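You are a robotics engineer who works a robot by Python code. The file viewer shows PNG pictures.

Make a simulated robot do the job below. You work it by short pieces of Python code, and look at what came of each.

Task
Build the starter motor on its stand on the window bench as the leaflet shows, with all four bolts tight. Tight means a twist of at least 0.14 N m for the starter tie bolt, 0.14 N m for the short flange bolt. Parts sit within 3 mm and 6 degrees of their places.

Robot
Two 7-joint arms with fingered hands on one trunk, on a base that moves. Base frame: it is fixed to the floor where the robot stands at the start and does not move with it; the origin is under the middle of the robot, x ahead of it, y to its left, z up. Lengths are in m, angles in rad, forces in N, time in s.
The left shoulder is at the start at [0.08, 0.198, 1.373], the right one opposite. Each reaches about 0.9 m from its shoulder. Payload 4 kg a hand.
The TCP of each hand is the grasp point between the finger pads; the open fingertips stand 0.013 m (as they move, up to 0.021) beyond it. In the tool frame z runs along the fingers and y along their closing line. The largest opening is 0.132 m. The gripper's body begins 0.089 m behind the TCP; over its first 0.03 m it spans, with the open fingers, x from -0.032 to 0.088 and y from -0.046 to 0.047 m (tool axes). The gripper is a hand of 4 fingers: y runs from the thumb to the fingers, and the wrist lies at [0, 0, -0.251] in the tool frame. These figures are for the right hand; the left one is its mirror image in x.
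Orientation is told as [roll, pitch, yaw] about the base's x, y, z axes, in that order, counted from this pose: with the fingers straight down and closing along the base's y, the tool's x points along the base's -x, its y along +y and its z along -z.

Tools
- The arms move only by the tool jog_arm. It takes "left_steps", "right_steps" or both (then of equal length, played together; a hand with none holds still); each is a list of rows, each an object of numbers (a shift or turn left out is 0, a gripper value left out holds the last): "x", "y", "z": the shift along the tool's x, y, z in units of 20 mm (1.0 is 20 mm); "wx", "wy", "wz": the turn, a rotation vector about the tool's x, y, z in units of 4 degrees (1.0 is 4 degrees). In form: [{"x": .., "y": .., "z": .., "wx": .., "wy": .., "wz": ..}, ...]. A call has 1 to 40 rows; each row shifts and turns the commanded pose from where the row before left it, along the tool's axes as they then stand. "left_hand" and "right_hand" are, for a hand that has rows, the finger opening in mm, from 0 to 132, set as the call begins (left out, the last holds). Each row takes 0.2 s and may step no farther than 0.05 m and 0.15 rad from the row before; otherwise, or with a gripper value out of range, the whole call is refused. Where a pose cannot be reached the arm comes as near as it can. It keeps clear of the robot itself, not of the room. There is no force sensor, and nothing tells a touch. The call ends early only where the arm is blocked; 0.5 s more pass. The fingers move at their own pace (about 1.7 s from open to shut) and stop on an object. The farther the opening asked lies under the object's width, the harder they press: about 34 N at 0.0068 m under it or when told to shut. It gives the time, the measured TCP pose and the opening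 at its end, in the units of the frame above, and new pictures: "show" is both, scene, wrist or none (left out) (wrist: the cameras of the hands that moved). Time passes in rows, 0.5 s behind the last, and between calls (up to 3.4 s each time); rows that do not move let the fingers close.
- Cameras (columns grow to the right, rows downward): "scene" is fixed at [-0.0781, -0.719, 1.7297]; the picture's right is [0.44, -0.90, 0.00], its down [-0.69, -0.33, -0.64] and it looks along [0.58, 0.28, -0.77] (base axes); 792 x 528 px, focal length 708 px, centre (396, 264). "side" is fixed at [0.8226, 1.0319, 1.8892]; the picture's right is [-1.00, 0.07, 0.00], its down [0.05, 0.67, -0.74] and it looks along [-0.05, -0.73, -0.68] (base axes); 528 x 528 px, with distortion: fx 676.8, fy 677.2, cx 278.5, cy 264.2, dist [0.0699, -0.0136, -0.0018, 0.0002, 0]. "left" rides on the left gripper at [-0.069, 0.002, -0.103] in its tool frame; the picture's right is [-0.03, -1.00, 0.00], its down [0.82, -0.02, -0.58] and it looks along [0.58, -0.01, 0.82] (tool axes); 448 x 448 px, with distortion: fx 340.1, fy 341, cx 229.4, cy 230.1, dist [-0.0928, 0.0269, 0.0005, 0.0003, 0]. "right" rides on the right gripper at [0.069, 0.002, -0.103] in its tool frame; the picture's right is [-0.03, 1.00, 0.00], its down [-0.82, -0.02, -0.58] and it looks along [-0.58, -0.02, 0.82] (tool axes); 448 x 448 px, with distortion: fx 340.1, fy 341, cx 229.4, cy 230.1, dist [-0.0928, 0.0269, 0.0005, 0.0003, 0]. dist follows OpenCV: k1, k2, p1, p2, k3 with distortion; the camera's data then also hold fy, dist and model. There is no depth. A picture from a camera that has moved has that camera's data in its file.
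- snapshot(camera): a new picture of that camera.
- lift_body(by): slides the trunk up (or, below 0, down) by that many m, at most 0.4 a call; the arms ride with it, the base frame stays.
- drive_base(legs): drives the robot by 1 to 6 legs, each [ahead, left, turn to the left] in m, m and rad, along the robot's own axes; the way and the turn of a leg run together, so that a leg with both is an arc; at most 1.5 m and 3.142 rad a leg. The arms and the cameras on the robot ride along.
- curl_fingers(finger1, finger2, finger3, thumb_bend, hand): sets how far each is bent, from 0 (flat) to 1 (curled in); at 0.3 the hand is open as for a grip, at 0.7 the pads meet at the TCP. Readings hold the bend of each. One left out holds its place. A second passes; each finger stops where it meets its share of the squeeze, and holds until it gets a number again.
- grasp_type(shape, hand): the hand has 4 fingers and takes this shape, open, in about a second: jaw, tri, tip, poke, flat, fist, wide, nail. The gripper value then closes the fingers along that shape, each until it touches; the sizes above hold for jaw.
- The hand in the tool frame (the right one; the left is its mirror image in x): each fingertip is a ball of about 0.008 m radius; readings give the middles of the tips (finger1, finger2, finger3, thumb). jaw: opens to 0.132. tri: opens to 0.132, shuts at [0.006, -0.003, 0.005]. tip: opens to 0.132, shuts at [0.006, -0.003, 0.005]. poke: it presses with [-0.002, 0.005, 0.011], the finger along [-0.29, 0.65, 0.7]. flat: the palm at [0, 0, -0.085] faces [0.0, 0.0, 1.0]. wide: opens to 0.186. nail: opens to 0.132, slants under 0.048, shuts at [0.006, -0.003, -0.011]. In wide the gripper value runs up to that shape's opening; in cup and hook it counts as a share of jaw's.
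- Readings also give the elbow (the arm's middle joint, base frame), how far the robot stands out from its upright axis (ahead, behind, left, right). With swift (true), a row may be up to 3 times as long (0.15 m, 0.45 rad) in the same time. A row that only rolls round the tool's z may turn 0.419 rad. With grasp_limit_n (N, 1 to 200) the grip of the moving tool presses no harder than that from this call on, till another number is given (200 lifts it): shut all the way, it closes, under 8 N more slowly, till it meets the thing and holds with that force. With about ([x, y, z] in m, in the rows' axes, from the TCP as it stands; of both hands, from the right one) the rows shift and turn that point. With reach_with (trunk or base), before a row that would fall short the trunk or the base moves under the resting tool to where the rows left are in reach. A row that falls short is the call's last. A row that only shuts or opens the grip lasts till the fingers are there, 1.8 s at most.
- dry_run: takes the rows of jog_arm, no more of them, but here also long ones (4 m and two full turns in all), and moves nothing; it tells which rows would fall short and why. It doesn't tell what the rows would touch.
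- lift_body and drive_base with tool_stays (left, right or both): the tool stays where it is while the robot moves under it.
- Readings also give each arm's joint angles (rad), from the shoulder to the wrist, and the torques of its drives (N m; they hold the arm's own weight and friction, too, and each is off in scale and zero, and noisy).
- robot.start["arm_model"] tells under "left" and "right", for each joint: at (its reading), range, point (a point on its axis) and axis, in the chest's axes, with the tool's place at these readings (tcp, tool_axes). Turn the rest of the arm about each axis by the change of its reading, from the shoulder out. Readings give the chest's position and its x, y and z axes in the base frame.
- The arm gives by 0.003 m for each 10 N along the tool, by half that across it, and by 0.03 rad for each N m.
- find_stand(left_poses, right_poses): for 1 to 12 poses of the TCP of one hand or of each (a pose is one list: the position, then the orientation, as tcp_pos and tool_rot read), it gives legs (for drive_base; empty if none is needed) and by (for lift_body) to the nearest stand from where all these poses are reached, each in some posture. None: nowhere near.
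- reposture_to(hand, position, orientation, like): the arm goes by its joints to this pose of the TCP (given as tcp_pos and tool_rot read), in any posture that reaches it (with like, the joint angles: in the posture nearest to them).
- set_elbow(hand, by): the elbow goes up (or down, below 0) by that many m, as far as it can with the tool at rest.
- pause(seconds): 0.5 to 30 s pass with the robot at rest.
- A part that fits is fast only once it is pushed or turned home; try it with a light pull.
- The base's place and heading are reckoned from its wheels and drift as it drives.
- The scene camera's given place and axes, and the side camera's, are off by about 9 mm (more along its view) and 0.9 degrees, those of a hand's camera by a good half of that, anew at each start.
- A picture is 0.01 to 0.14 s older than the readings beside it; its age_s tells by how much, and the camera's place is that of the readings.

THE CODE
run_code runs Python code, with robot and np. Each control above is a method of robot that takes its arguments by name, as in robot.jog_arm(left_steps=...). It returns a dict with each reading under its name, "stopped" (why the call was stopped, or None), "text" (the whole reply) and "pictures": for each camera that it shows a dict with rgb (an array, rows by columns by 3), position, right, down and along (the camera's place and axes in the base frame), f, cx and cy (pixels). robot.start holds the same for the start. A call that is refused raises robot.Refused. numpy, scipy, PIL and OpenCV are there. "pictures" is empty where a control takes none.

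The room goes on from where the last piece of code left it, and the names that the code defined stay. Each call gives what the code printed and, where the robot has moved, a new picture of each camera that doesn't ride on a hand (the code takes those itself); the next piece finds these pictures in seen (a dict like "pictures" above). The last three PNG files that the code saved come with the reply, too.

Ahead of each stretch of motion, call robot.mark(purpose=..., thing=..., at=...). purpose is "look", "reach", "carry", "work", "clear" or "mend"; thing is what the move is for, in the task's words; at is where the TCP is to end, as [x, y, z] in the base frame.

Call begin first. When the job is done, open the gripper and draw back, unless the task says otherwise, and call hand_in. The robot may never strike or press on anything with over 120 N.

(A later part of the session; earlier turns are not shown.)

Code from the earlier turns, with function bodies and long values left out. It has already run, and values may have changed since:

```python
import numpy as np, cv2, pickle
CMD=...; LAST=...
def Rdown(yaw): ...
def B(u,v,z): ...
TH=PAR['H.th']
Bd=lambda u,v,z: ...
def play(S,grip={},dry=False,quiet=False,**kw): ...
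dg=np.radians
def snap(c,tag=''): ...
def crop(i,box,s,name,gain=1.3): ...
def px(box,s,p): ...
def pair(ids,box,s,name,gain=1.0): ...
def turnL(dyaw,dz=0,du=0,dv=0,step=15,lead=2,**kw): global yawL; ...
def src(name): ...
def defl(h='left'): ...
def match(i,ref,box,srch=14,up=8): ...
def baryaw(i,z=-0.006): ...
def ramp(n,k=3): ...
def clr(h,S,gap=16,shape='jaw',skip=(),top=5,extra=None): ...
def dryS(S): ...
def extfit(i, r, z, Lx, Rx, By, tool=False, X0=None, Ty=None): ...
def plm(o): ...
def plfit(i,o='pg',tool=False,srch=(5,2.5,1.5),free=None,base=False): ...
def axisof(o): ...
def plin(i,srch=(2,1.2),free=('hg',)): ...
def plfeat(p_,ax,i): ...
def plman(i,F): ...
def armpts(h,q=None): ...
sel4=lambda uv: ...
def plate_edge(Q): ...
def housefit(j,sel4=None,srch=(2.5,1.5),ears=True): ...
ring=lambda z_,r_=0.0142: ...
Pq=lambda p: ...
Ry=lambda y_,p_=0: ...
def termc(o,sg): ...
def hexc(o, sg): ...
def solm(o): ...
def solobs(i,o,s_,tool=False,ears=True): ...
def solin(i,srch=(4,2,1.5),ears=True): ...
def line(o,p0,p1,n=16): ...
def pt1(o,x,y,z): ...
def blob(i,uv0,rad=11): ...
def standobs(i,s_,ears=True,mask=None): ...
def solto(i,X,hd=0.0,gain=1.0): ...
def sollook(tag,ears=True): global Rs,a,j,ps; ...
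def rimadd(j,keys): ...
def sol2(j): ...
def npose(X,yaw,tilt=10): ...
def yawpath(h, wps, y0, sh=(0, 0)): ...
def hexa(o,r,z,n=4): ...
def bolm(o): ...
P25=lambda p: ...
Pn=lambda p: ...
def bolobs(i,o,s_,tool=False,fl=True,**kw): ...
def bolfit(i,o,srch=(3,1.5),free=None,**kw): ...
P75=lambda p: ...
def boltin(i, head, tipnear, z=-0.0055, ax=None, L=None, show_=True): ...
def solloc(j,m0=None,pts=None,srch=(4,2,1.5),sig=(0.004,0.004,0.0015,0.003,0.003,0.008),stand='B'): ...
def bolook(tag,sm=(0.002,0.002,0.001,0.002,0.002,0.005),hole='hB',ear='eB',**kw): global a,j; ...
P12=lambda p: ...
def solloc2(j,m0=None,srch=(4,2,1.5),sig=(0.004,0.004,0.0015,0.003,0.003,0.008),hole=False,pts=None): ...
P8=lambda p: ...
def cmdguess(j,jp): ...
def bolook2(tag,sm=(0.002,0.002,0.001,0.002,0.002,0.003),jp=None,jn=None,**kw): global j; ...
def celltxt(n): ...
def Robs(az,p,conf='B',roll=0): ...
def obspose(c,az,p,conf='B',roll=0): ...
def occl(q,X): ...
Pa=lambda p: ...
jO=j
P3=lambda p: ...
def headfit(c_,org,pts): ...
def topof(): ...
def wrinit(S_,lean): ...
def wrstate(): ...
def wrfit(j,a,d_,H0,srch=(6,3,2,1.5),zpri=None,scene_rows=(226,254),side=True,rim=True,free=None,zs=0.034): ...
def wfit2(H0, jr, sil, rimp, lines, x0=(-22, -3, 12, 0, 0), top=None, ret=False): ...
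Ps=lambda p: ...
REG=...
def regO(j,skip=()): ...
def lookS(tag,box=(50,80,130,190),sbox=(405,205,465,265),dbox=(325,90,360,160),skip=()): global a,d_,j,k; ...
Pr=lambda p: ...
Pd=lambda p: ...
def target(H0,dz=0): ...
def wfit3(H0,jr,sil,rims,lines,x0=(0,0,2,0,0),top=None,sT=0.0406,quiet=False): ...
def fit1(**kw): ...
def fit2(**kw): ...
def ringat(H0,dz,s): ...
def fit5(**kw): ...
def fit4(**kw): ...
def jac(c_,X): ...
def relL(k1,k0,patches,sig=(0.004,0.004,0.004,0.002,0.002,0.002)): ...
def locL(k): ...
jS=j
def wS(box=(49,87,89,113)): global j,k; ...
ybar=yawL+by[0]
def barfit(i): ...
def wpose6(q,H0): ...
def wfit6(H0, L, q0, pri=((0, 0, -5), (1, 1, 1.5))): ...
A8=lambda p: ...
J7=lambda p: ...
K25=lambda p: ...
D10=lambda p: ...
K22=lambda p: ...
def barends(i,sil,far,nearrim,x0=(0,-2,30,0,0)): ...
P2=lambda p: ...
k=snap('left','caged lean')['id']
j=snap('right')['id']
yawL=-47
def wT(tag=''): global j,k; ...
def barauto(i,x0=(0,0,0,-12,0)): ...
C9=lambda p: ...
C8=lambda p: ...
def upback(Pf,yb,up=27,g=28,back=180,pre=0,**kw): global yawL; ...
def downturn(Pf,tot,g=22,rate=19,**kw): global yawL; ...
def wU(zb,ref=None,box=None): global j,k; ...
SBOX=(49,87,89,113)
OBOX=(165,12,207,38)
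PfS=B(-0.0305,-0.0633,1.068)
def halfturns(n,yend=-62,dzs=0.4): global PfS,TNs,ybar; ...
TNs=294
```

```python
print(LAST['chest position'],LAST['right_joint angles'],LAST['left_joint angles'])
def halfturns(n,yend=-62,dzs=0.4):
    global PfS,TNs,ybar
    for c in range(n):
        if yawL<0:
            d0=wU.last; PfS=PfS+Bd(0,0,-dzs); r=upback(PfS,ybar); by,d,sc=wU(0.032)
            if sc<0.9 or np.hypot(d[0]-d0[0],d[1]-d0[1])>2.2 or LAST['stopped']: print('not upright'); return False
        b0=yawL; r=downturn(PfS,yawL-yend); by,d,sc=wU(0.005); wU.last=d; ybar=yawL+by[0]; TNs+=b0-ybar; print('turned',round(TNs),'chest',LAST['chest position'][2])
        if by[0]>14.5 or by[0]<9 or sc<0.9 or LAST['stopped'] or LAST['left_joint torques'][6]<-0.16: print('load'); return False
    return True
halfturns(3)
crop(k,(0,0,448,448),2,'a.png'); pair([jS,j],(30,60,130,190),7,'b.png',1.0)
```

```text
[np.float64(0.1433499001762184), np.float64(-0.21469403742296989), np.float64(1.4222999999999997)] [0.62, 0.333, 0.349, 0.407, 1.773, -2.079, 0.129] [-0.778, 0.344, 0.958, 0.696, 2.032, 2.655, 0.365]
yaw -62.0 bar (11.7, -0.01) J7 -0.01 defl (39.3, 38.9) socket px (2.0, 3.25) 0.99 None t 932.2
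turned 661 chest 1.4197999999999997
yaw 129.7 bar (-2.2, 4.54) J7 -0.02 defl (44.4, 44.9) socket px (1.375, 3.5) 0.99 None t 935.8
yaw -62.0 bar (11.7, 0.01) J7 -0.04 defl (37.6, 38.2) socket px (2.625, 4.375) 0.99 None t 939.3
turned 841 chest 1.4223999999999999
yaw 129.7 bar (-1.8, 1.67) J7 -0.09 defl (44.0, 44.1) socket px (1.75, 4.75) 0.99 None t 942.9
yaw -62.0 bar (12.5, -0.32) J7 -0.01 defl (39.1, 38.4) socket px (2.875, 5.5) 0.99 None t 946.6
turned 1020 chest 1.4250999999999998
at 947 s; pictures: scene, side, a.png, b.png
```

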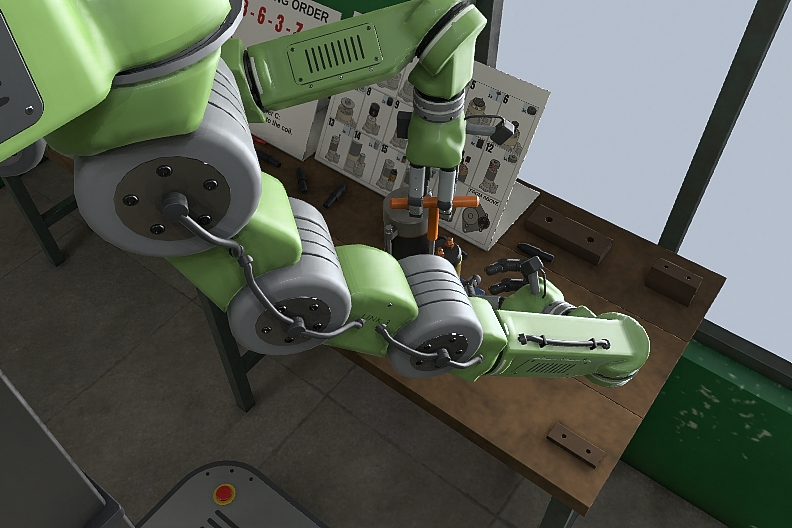

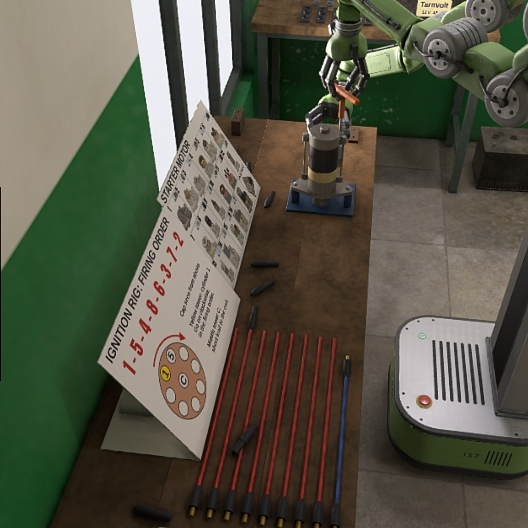

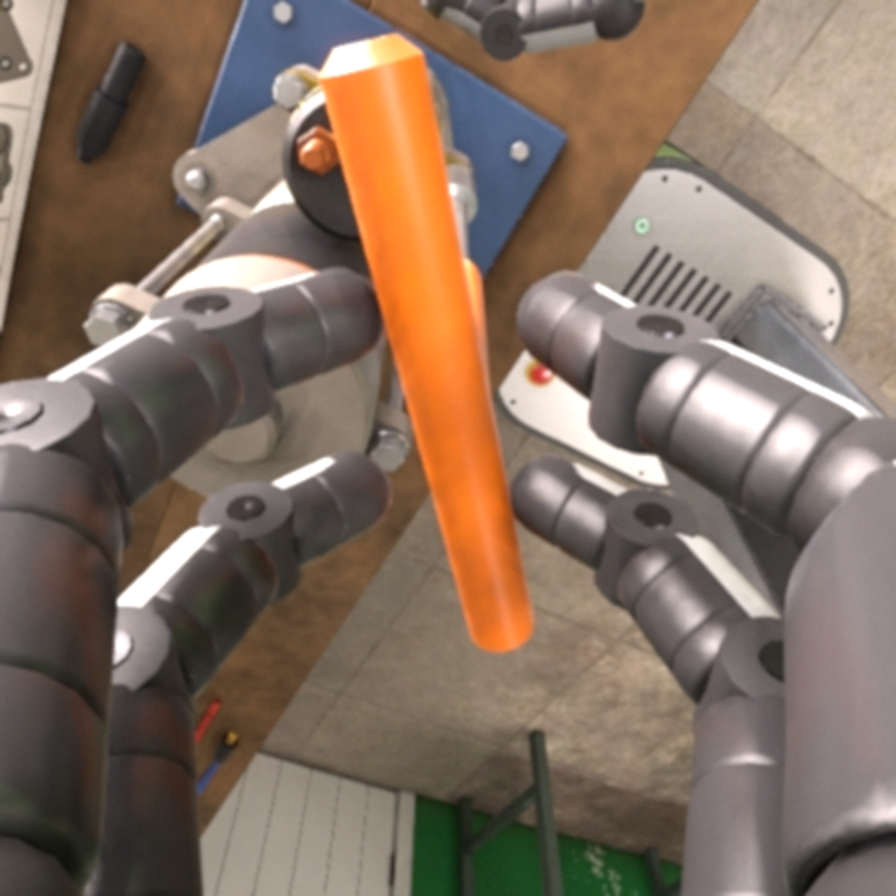

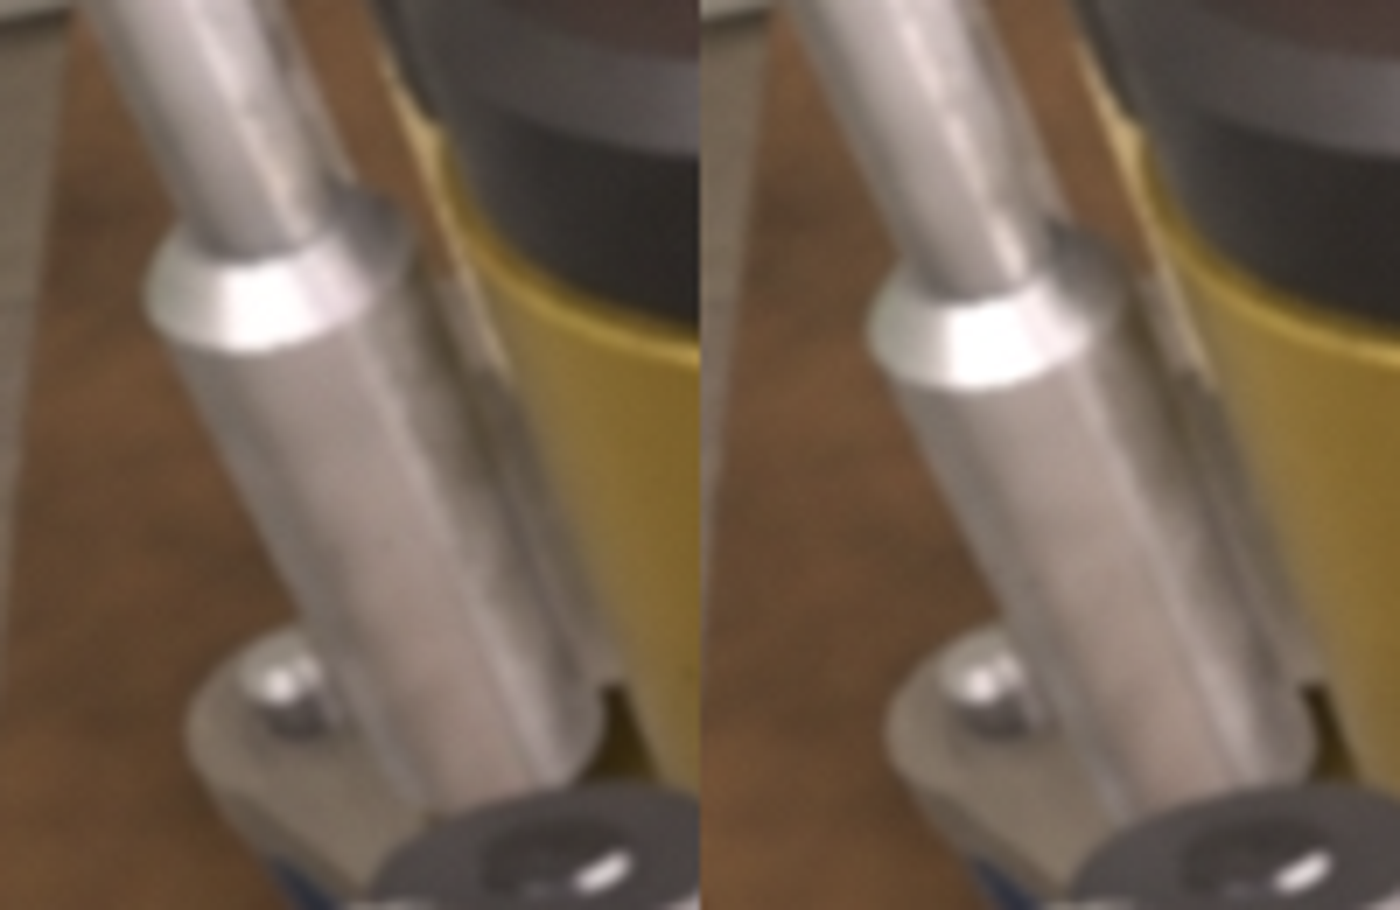

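```python
def staged(steps,yend=-62,tq=0.2,lagmax=17,dzs=0.4,rate=16):
    global PfS,TNs,ybar
    if yawL<-55:
        d0=wU.last; PfS=PfS+Bd(0,0,-dzs); r=upback(PfS,ybar); by,d,sc=wU(0.032)
        if sc<0.9 or np.hypot(d[0]-d0[0],d[1]-d0[1])>2.2 or LAST['stopped']: print('not upright'); return None
        ybar=yawL; first=True
    else: first=False
    for s in steps:
        s=min(s,yawL-yend)
        if s<1: break
        if first: downturn(PfS,s,rate=rate); first=False
        else: turnL(-s,step=rate,quiet=True)
        by,d,sc=wU(0.005); wU.last=d; TNs+=ybar-(yawL+by[0]); ybar=yawL+by[0]; print('   turned',round(TNs))
        if by[0]>lagmax or LAST['stopped'] or LAST['left_joint torques'][6]<-tq: return True
    return False
print(staged([76,60,60],lagmax=15,tq=0.15))
```

```text
yaw 130.5 bar (-0.7, 2.1) J7 -0.09 defl (44.3, 43.0) socket px (2.125, 5.625) 0.99 None t 950.3
yaw 54.5 bar (12.4, -0.85) J7 0.01 defl (38.0, 38.5) socket px (2.875, 5.5) 0.99 None t 952.6
   turned 1084
yaw -5.5 bar (11.3, -0.72) J7 -0.06 defl (38.0, 38.5) socket px (2.875, 6.25) 0.99 None t 953.9
   turned 1145
yaw -62.0 bar (11.9, -0.17) J7 -0.02 defl (39.9, 38.5) socket px (3.125, 6.25) 0.99 None t 955.0
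   turned 1201
False
at 955 s; pictures: scene, side
```

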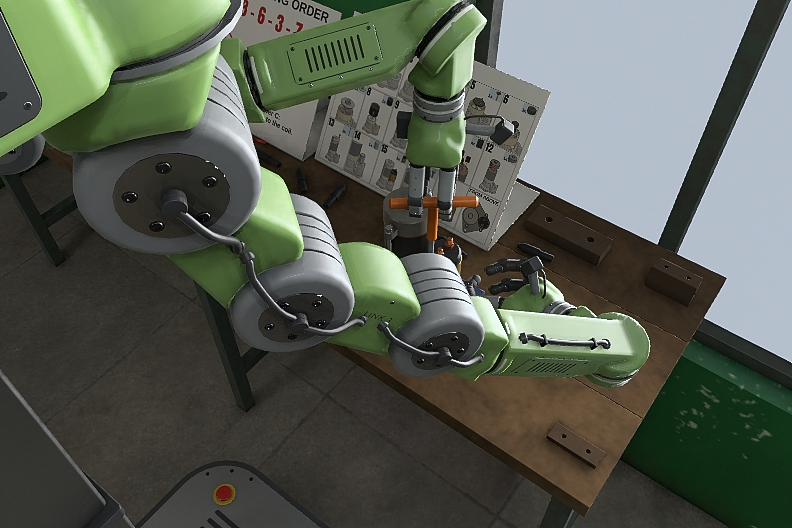

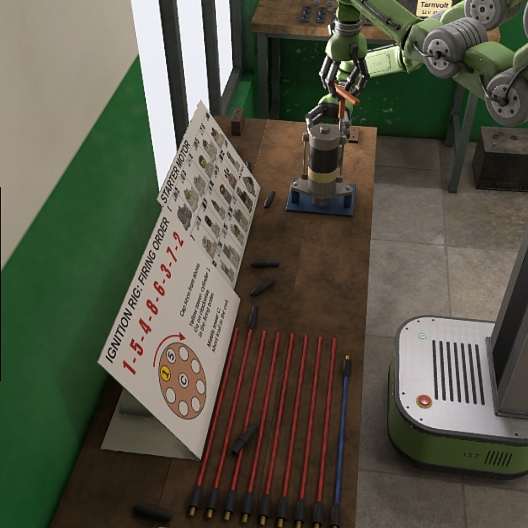

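```python
print(staged([72,45,40,40],lagmax=15,tq=0.15)); pair([jS,j],(30,60,130,190),7,'b.png',1.0)
```

```text
yaw 129.9 bar (1.5, 2.53) J7 -0.04 defl (44.2, 43.4) socket px (3.0, 6.25) 0.99 None t 958.8
yaw 57.9 bar (13.2, -0.59) J7 -0.07 defl (38.8, 38.7) socket px (3.625, 6.625) 0.99 None t 961.4
   turned 1260
yaw 12.9 bar (11.1, -1.01) J7 0.0 defl (38.8, 38.7) socket px (3.625, 7.0) 0.99 None t 962.4
   turned 1307
yaw -27.1 bar (11.6, -0.92) J7 -0.04 defl (39.2, 38.7) socket px (3.875, 7.5) 0.99 None t 963.4
   turned 1346
yaw -62.0 bar (11.8, -0.01) J7 -0.05 defl (38.2, 38.7) socket px (3.875, 7.875) 0.99 None t 964.6
   turned 1381
False
at 965 s; pictures: scene, side, b.png
```

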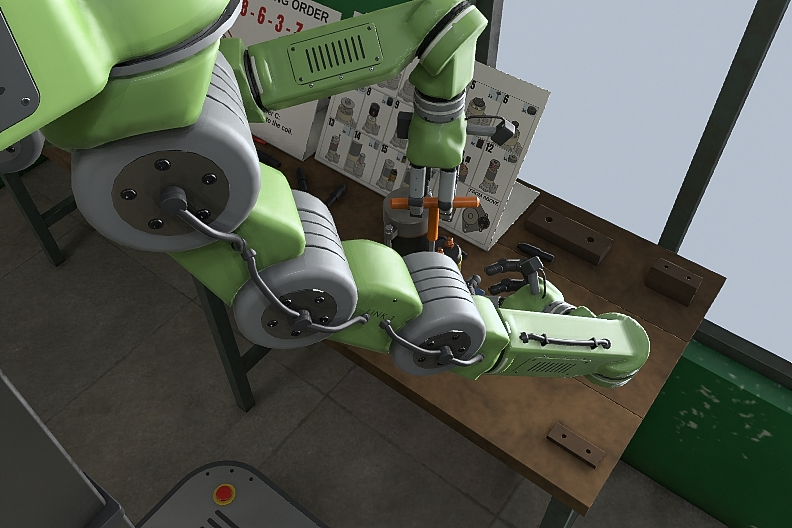

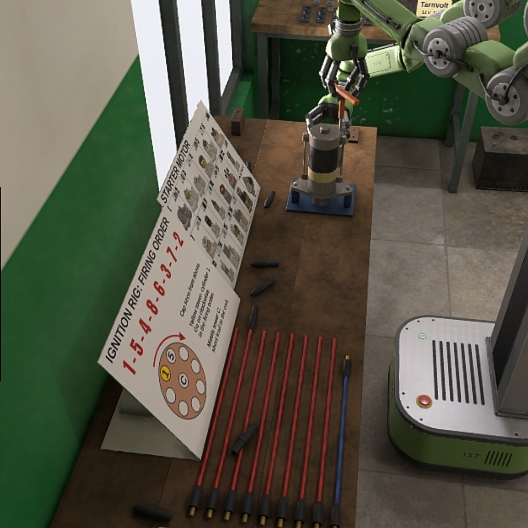

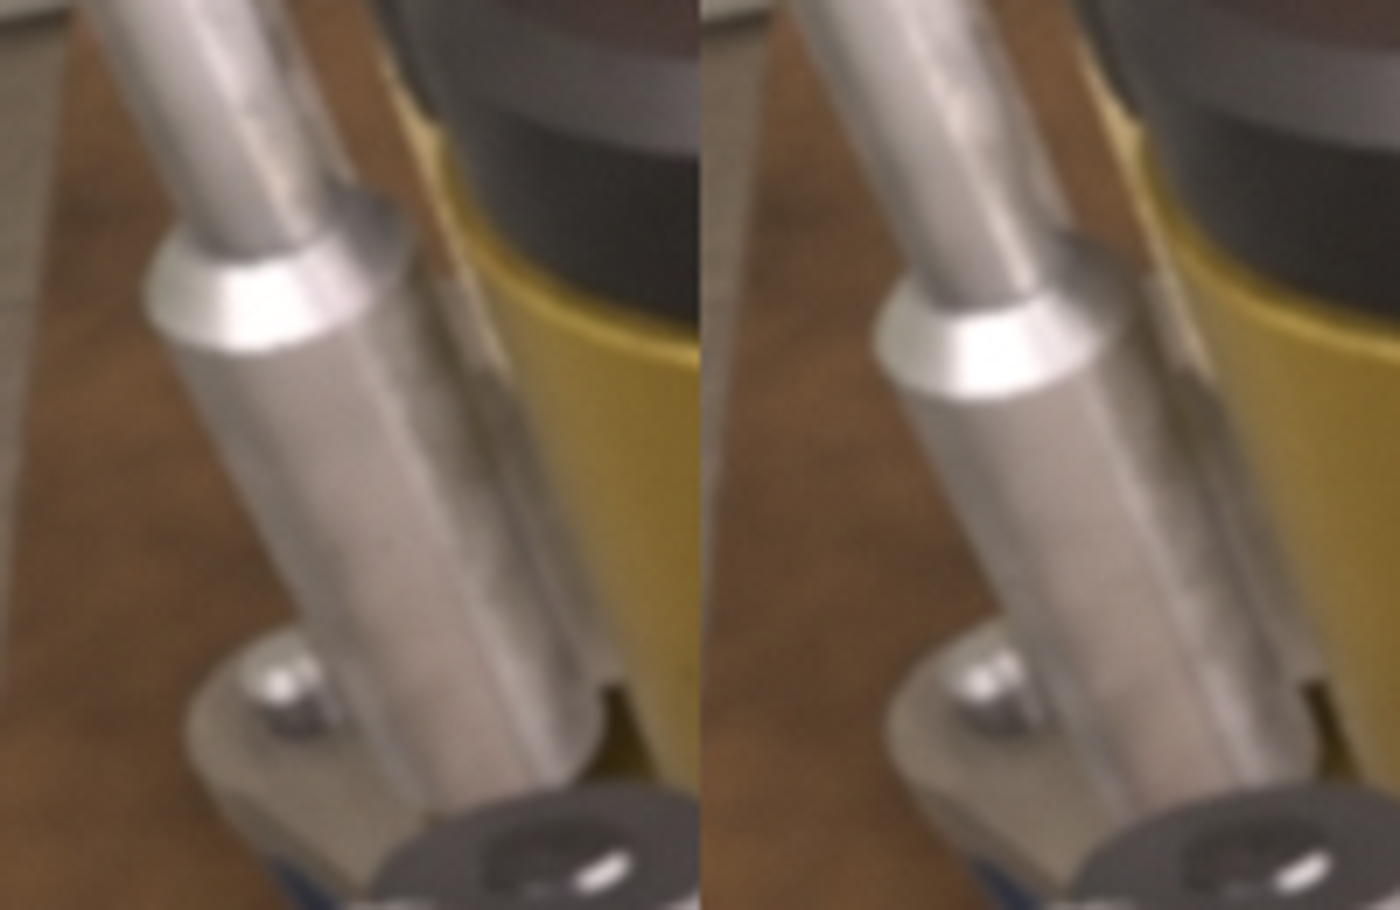

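```python
print(staged([52,35,35,35,35],lagmax=15,tq=0.15)); pair([jS,j],(30,60,130,190),7,'b.png',1.0); print(LAST['chest position'][2],LAST['right_joint angles'])
```

```text
yaw 129.8 bar (-0.3, 1.28) J7 -0.02 defl (44.9, 42.5) socket px (3.125, 7.75) 0.99 None t 968.2
yaw 77.8 bar (10.3, 3.07) J7 -0.03 defl (38.1, 38.0) socket px (3.75, 6.625) 0.99 None t 970.4
   turned 1423
yaw 42.8 bar (16.1, -0.41) J7 -0.11 defl (39.7, 38.0) socket px (3.75, 6.5) 0.99 None t 971.7
   turned 1452
True
1.4312999999999998 [0.62, 0.403, 0.223, 0.435, 1.759, -2.059, 0.093]
at 972 s; pictures: scene, side, b.png
```

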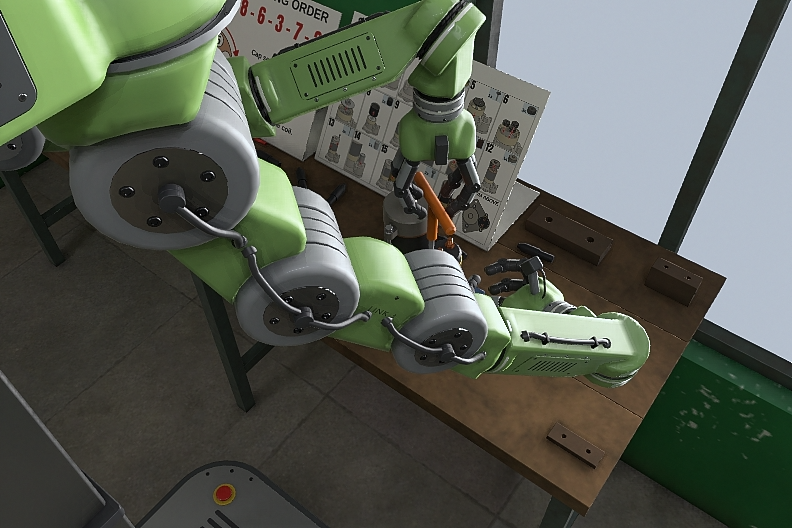

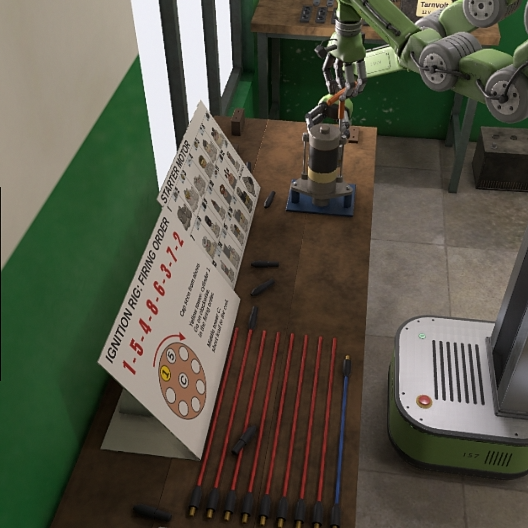

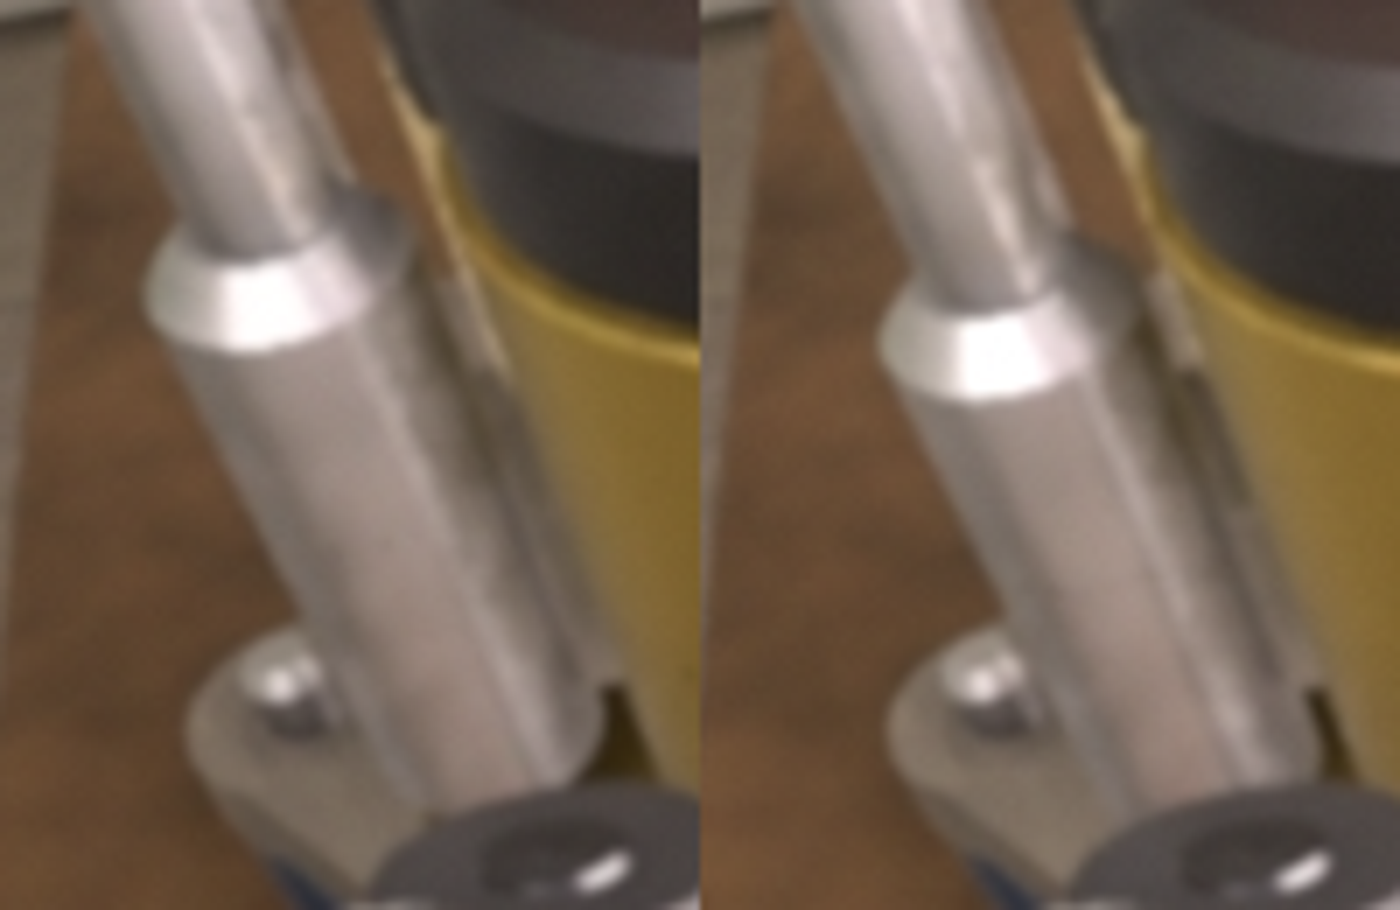

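```python
for n in ['staged','stroke2','upback','downturn','halfturns','wU','defl','regO','lookS','turnL']:
    try:
        src(n)
    except Exception as e:
        print(n,'ERR',e)
    print('-----')
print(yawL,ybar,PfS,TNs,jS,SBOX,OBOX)
```

```text
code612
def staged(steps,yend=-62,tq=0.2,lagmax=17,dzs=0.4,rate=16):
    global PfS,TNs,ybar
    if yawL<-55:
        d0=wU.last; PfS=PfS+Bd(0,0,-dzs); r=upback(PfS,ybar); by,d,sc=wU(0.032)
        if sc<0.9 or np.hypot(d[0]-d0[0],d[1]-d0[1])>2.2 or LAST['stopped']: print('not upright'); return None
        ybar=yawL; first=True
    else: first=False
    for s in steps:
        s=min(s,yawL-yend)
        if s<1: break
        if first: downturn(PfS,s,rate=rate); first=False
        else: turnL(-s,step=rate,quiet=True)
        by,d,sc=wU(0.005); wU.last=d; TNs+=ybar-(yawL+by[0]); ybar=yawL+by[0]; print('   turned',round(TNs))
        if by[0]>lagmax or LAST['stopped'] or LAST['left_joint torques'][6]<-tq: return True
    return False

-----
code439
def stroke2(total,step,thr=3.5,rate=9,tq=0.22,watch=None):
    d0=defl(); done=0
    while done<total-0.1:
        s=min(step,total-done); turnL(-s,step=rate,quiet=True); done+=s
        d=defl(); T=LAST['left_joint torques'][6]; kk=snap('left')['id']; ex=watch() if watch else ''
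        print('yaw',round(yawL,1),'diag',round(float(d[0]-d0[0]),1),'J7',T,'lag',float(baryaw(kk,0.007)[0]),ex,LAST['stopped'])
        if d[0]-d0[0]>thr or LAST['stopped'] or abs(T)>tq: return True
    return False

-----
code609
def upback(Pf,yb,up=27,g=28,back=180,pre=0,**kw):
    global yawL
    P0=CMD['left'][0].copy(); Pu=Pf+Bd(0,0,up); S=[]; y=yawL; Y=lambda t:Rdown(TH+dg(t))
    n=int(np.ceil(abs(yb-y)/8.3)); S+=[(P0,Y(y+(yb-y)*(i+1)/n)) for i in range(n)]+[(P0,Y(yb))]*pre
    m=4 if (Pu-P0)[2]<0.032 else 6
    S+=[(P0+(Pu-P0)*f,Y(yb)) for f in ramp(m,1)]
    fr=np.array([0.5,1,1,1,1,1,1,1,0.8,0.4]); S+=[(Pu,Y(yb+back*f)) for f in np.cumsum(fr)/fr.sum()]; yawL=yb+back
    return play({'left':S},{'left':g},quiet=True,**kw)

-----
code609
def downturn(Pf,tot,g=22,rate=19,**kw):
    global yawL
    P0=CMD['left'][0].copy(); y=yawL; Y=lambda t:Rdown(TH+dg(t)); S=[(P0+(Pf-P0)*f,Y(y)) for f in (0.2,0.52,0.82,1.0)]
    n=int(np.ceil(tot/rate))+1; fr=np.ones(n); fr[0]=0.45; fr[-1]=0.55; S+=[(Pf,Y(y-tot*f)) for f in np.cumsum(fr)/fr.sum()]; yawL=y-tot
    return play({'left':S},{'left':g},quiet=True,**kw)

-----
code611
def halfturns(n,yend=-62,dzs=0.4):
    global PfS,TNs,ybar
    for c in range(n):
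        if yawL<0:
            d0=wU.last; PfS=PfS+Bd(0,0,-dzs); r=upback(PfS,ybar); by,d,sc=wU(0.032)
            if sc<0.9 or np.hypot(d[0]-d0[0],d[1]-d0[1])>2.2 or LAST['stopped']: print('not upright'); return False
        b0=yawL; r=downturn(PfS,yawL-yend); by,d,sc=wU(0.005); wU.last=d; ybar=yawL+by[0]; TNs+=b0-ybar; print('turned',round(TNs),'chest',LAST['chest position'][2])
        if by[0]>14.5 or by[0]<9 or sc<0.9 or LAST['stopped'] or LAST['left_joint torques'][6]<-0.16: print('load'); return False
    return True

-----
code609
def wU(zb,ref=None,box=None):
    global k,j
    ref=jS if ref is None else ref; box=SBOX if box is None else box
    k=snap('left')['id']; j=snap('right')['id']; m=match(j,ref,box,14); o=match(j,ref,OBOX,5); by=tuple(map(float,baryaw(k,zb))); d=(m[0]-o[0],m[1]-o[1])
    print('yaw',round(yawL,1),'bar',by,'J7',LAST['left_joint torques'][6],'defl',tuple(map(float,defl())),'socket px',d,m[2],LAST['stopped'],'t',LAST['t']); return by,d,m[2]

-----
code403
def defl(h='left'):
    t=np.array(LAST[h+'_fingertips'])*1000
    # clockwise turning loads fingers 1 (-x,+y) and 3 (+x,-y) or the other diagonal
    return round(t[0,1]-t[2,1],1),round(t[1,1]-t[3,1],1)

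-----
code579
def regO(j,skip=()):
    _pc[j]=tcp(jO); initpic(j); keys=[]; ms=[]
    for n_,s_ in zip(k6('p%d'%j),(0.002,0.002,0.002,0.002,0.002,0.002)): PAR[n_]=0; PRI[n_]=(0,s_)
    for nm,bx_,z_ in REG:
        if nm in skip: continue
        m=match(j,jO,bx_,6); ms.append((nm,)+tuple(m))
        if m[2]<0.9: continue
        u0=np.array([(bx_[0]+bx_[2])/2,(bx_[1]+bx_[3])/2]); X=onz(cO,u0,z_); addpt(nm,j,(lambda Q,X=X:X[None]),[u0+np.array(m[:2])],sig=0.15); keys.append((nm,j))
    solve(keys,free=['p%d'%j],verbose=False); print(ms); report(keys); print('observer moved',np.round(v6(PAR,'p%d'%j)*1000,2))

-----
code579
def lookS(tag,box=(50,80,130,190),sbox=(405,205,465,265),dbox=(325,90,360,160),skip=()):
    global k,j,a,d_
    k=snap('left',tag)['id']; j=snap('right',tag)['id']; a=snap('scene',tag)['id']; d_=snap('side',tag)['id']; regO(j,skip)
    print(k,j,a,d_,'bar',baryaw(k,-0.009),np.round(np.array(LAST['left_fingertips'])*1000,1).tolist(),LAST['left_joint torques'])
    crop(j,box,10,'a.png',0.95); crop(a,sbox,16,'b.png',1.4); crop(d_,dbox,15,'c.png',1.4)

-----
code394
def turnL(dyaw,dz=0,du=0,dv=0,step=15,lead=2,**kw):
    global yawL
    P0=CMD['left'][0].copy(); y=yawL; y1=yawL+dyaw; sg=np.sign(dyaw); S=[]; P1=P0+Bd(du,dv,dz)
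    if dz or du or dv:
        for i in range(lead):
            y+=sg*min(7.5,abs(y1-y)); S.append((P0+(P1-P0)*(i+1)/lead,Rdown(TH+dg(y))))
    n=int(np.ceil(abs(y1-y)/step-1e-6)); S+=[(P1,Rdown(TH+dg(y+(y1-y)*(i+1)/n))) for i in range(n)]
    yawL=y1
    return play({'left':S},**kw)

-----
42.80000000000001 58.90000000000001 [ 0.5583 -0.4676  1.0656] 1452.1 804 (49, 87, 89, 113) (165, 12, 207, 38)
at 972 s; pictures: none, as the robot has not moved
```

```python
k=snap('left')['id']; j=snap('right')['id']; a=snap('scene')['id']; d_=snap('side')['id']
print(k,j,a,d_)
regO(j,skip=('pinN',))
print(REG)
crop(j,(0,0,448,300),2.5,'a.png',1.0); crop(jO,(0,0,448,300),2.5,'b.png',1.0); crop(k,(0,0,448,448),2,'c.png',1.0)
```

```text
865 866 867 868
[('nutA', 0.625, 3.375, 1.0), ('nutB', 0.5, 3.5, 0.99), ('sb', 0.25, 1.0, 1.0), ('pinF', 0.375, 1.25, 0.99), ('tieF', 0.375, 1.25, 0.99), ('leaf', 0.125, 1.125, 1.0), ('boot', 0.25, 1.125, 1.0), ('earF', 0.375, 2.0, 0.98)]
nutA@866:0.09/2 nutB@866:0.17/2 sb@866:0.11/2 pinF@866:0.13/2 tieF@866:0.26/2 leaf@866:0.30/2 boot@866:0.06/2 earF@866:0.02/2
observer moved [ 0.17  0.71  0.85 -0.94  0.91  0.07]
[('nutA', (165, 12, 207, 38), 0.937), ('nutB', (108, 25, 138, 50), 0.937), ('sb', (276, 232, 298, 254), 0.77), ('pinF', (250, 108, 278, 130), 0.832), ('tieF', (226, 72, 246, 108), 0.86), ('leaf', (385, 55, 435, 100), 0.8), ('boot', (285, 385, 330, 425), 0.766), ('pinN', (58, 146, 80, 168), 0.832), ('earF', (229, 140, 260, 168), 0.866)]
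at 972 s; pictures: a.png, b.png, c.png
```

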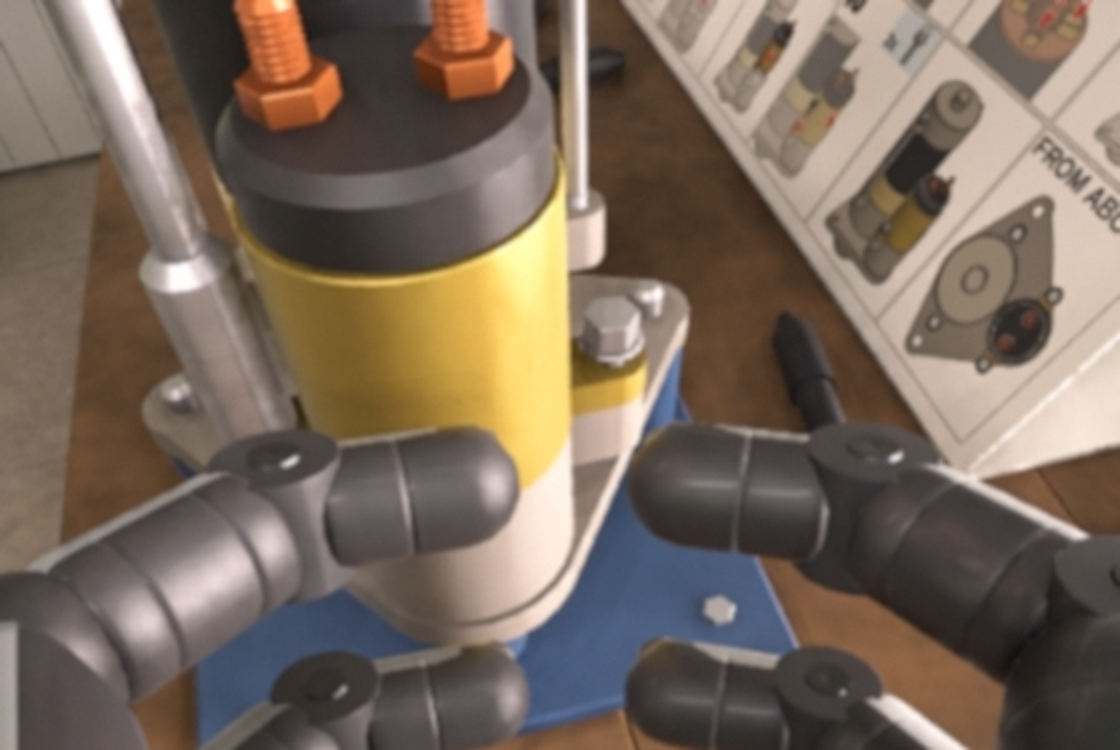

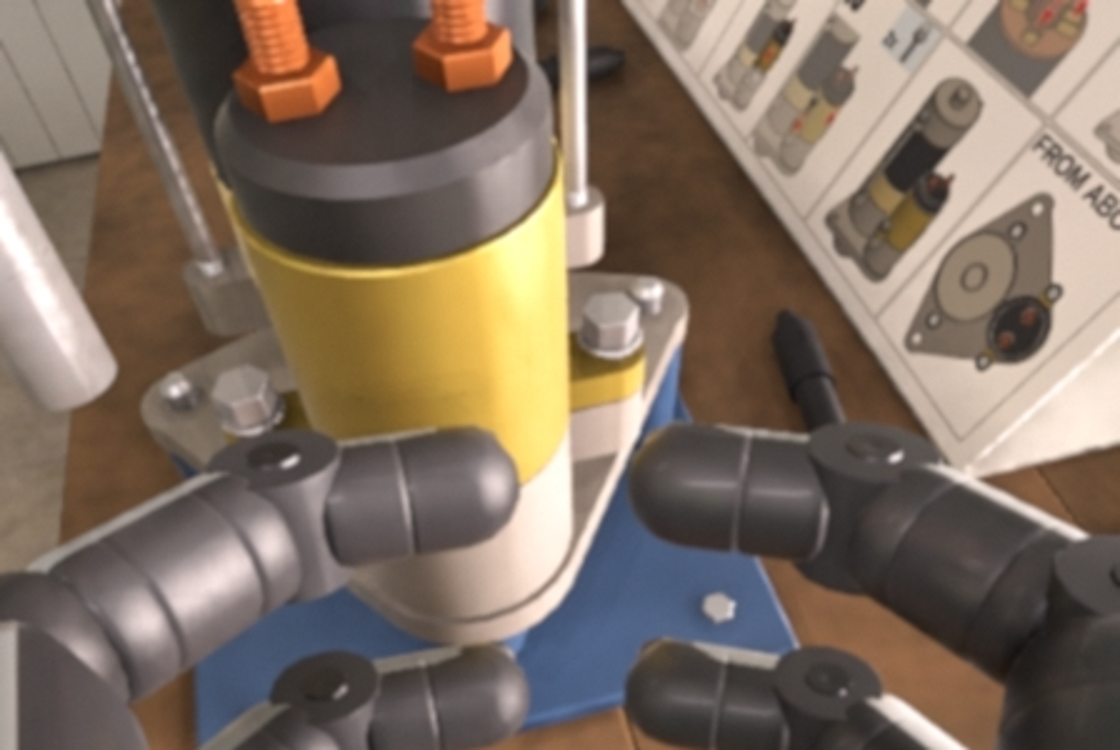

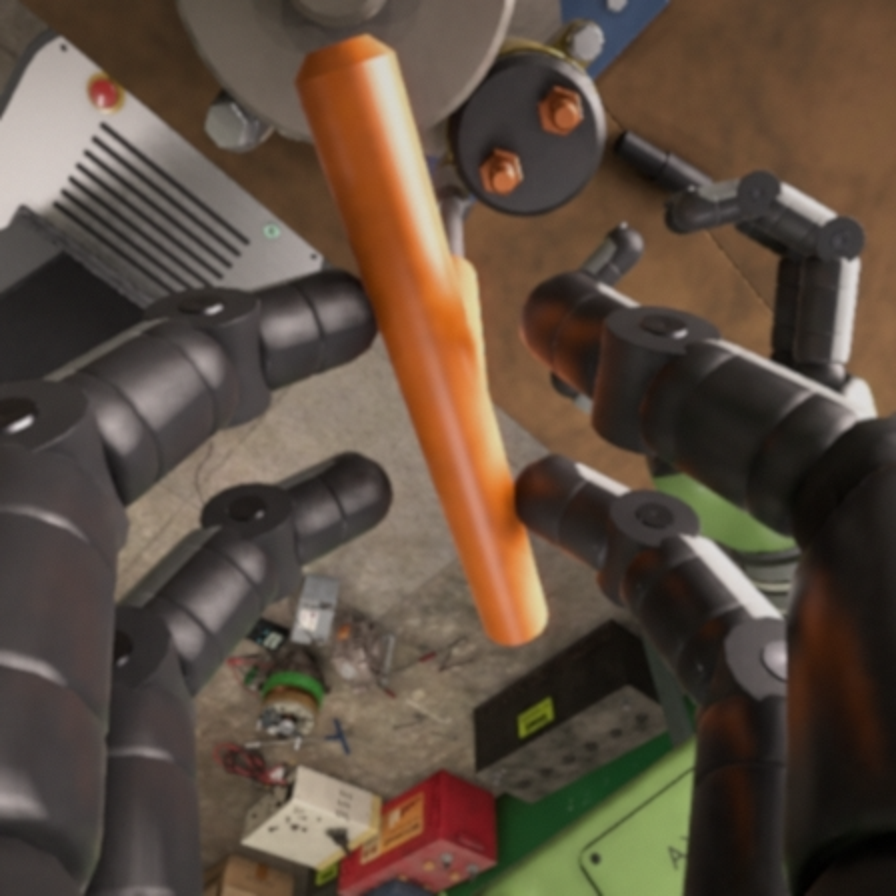

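```python
robot.mark(purpose='work',thing='near short flange bolt (tighten with the T-wrench)',at=[float(x) for x in PfS])
r_=staged([15,15,15],tq=0.26,lagmax=21,rate=8); print(r_)
regO(j,skip=('pinN',))
crop(j,(0,0,448,300),2.5,'a.png',1.0); crop(k,(0,0,448,448),2,'c.png',1.0)
```

```text
yaw 27.8 bar (15.7, -0.23) J7 -0.1 defl (39.0, 38.0) socket px (3.875, 6.5) 0.98 None t 972.8
   turned 1468
yaw 12.8 bar (15.5, -0.33) J7 -0.16 defl (39.0, 38.0) socket px (3.875, 6.25) 0.98 None t 973.6
   turned 1483
yaw -2.2 bar (16.1, -1.22) J7 -0.2 defl (40.5, 38.0) socket px (3.5, 6.0) 0.98 None t 974.4
   turned 1497
False
[('nutA', 1.0, 4.25, 1.0), ('nutB', 0.625, 4.125, 0.99), ('sb', 0.375, 1.0, 0.99), ('pinF', 0.5, 1.25, 0.99), ('tieF', 0.5, 1.25, 0.99), ('leaf', 0.25, 1.125, 1.0), ('boot', 0.25, 0.875, 1.0), ('earF', 0.625, 2.25, 0.96)]
nutA@874:0.27/2 nutB@874:0.36/2 sb@874:0.11/2 pinF@874:0.15/2 tieF@874:0.31/2 leaf@874:0.38/2 boot@874:0.05/2 earF@874:0.07/2
observer moved [ 0.1   0.78  1.13 -2.22  1.61  0.2 ]
at 974 s; pictures: scene, side, a.png, c.png
```

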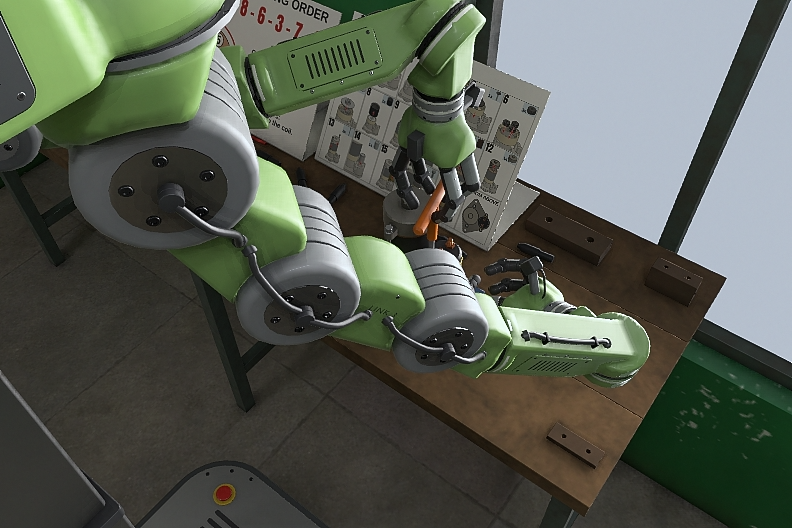

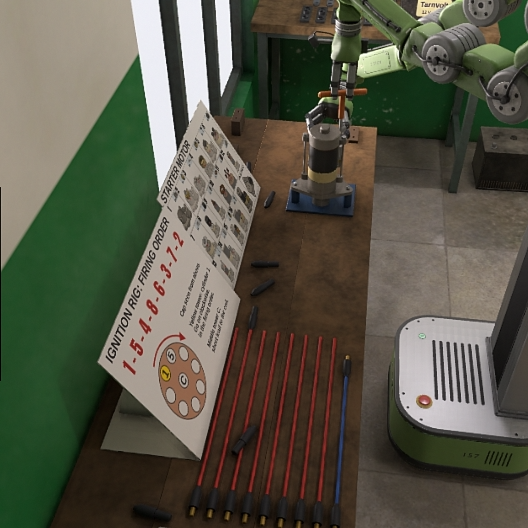

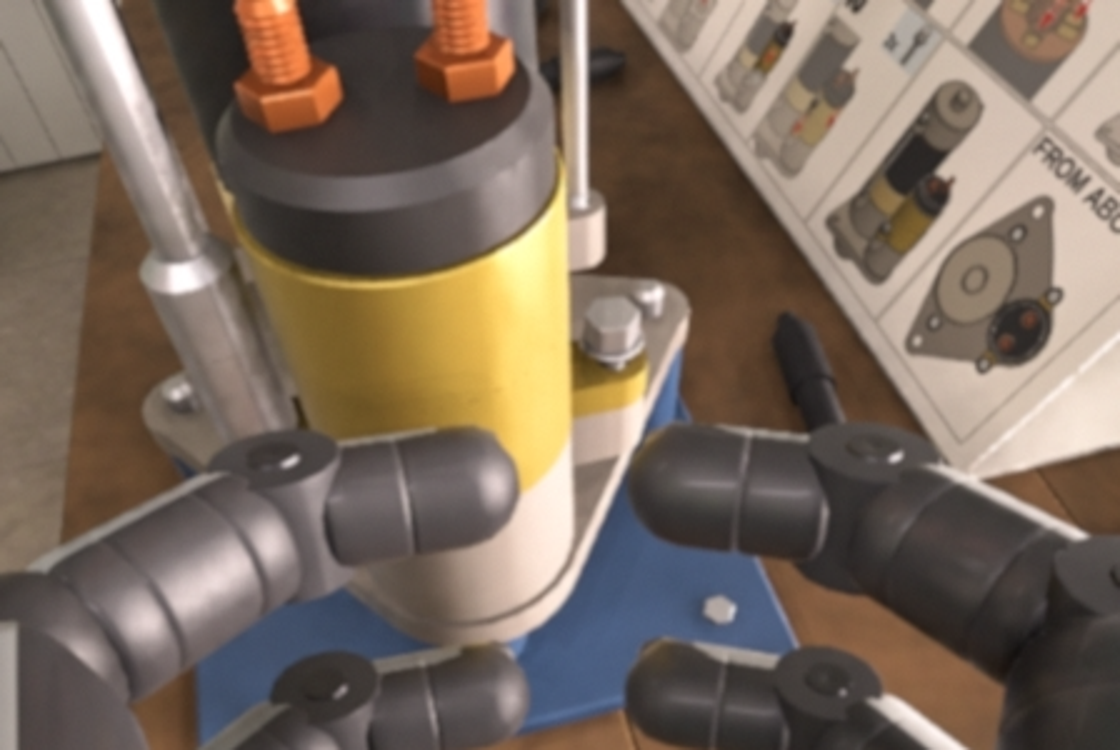

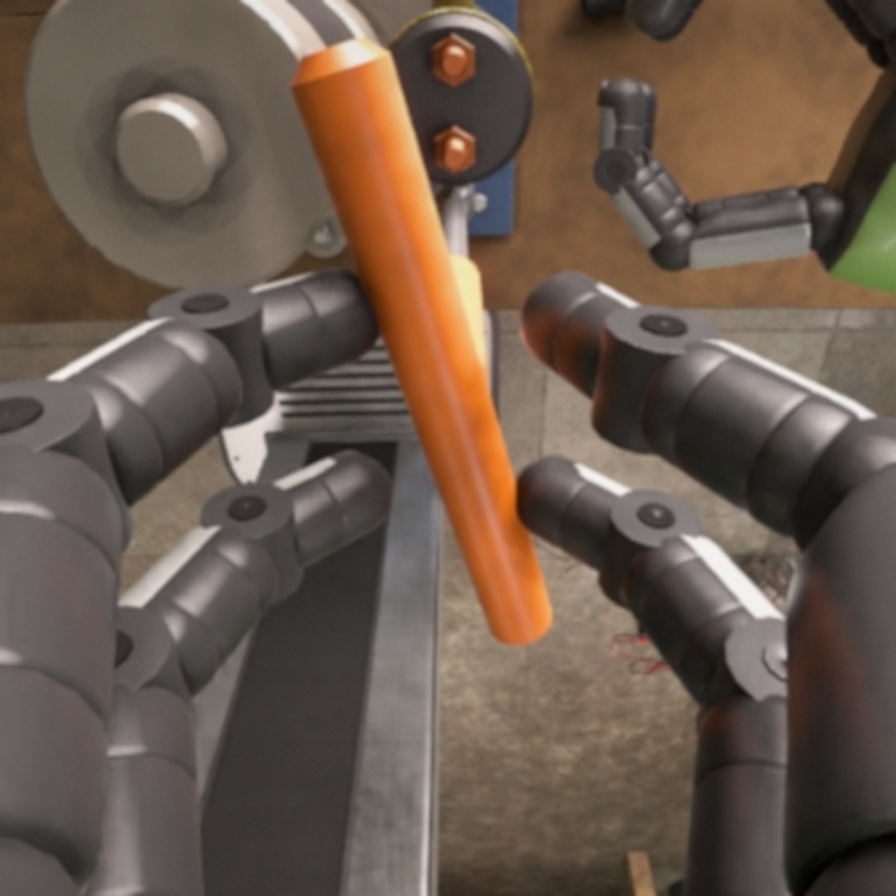

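```python
r_=staged([12,12],tq=0.27,lagmax=21,rate=8); print(r_)
regO(j,skip=('pinN',))
crop(j,(20,60,300,200),4,'a.png',1.0); crop(jO,(20,60,300,200),4,'b.png',1.0)
```

```text
yaw -14.2 bar (16.2, -1.43) J7 -0.2 defl (40.2, 38.0) socket px (4.0, 6.125) 0.98 None t 975.3
   turned 1509
yaw -26.2 bar (16.1, -0.82) J7 -0.27 defl (40.9, 38.0) socket px (4.25, 6.0) 0.98 None t 976.1
   turned 1521
False
[('nutA', 0.625, 4.125, 1.0), ('nutB', 0.375, 4.0, 0.99), ('sb', 0.0, 0.875, 0.99), ('pinF', 0.375, 1.25, 0.99), ('tieF', 0.375, 1.25, 1.0), ('leaf', 0.125, 1.0, 1.0), ('boot', 0.25, 0.875, 1.0), ('earF', 0.5, 2.125, 0.96)]
nutA@878:0.24/2 nutB@878:0.29/2 sb@878:0.28/2 pinF@878:0.14/2 tieF@878:0.31/2 leaf@878:0.32/2 boot@878:0.11/2 earF@878:0.13/2
observer moved [ 0.17  0.72  1.07 -2.07  1.61 -0.08]
at 976 s; pictures: scene, side, a.png, b.png
```

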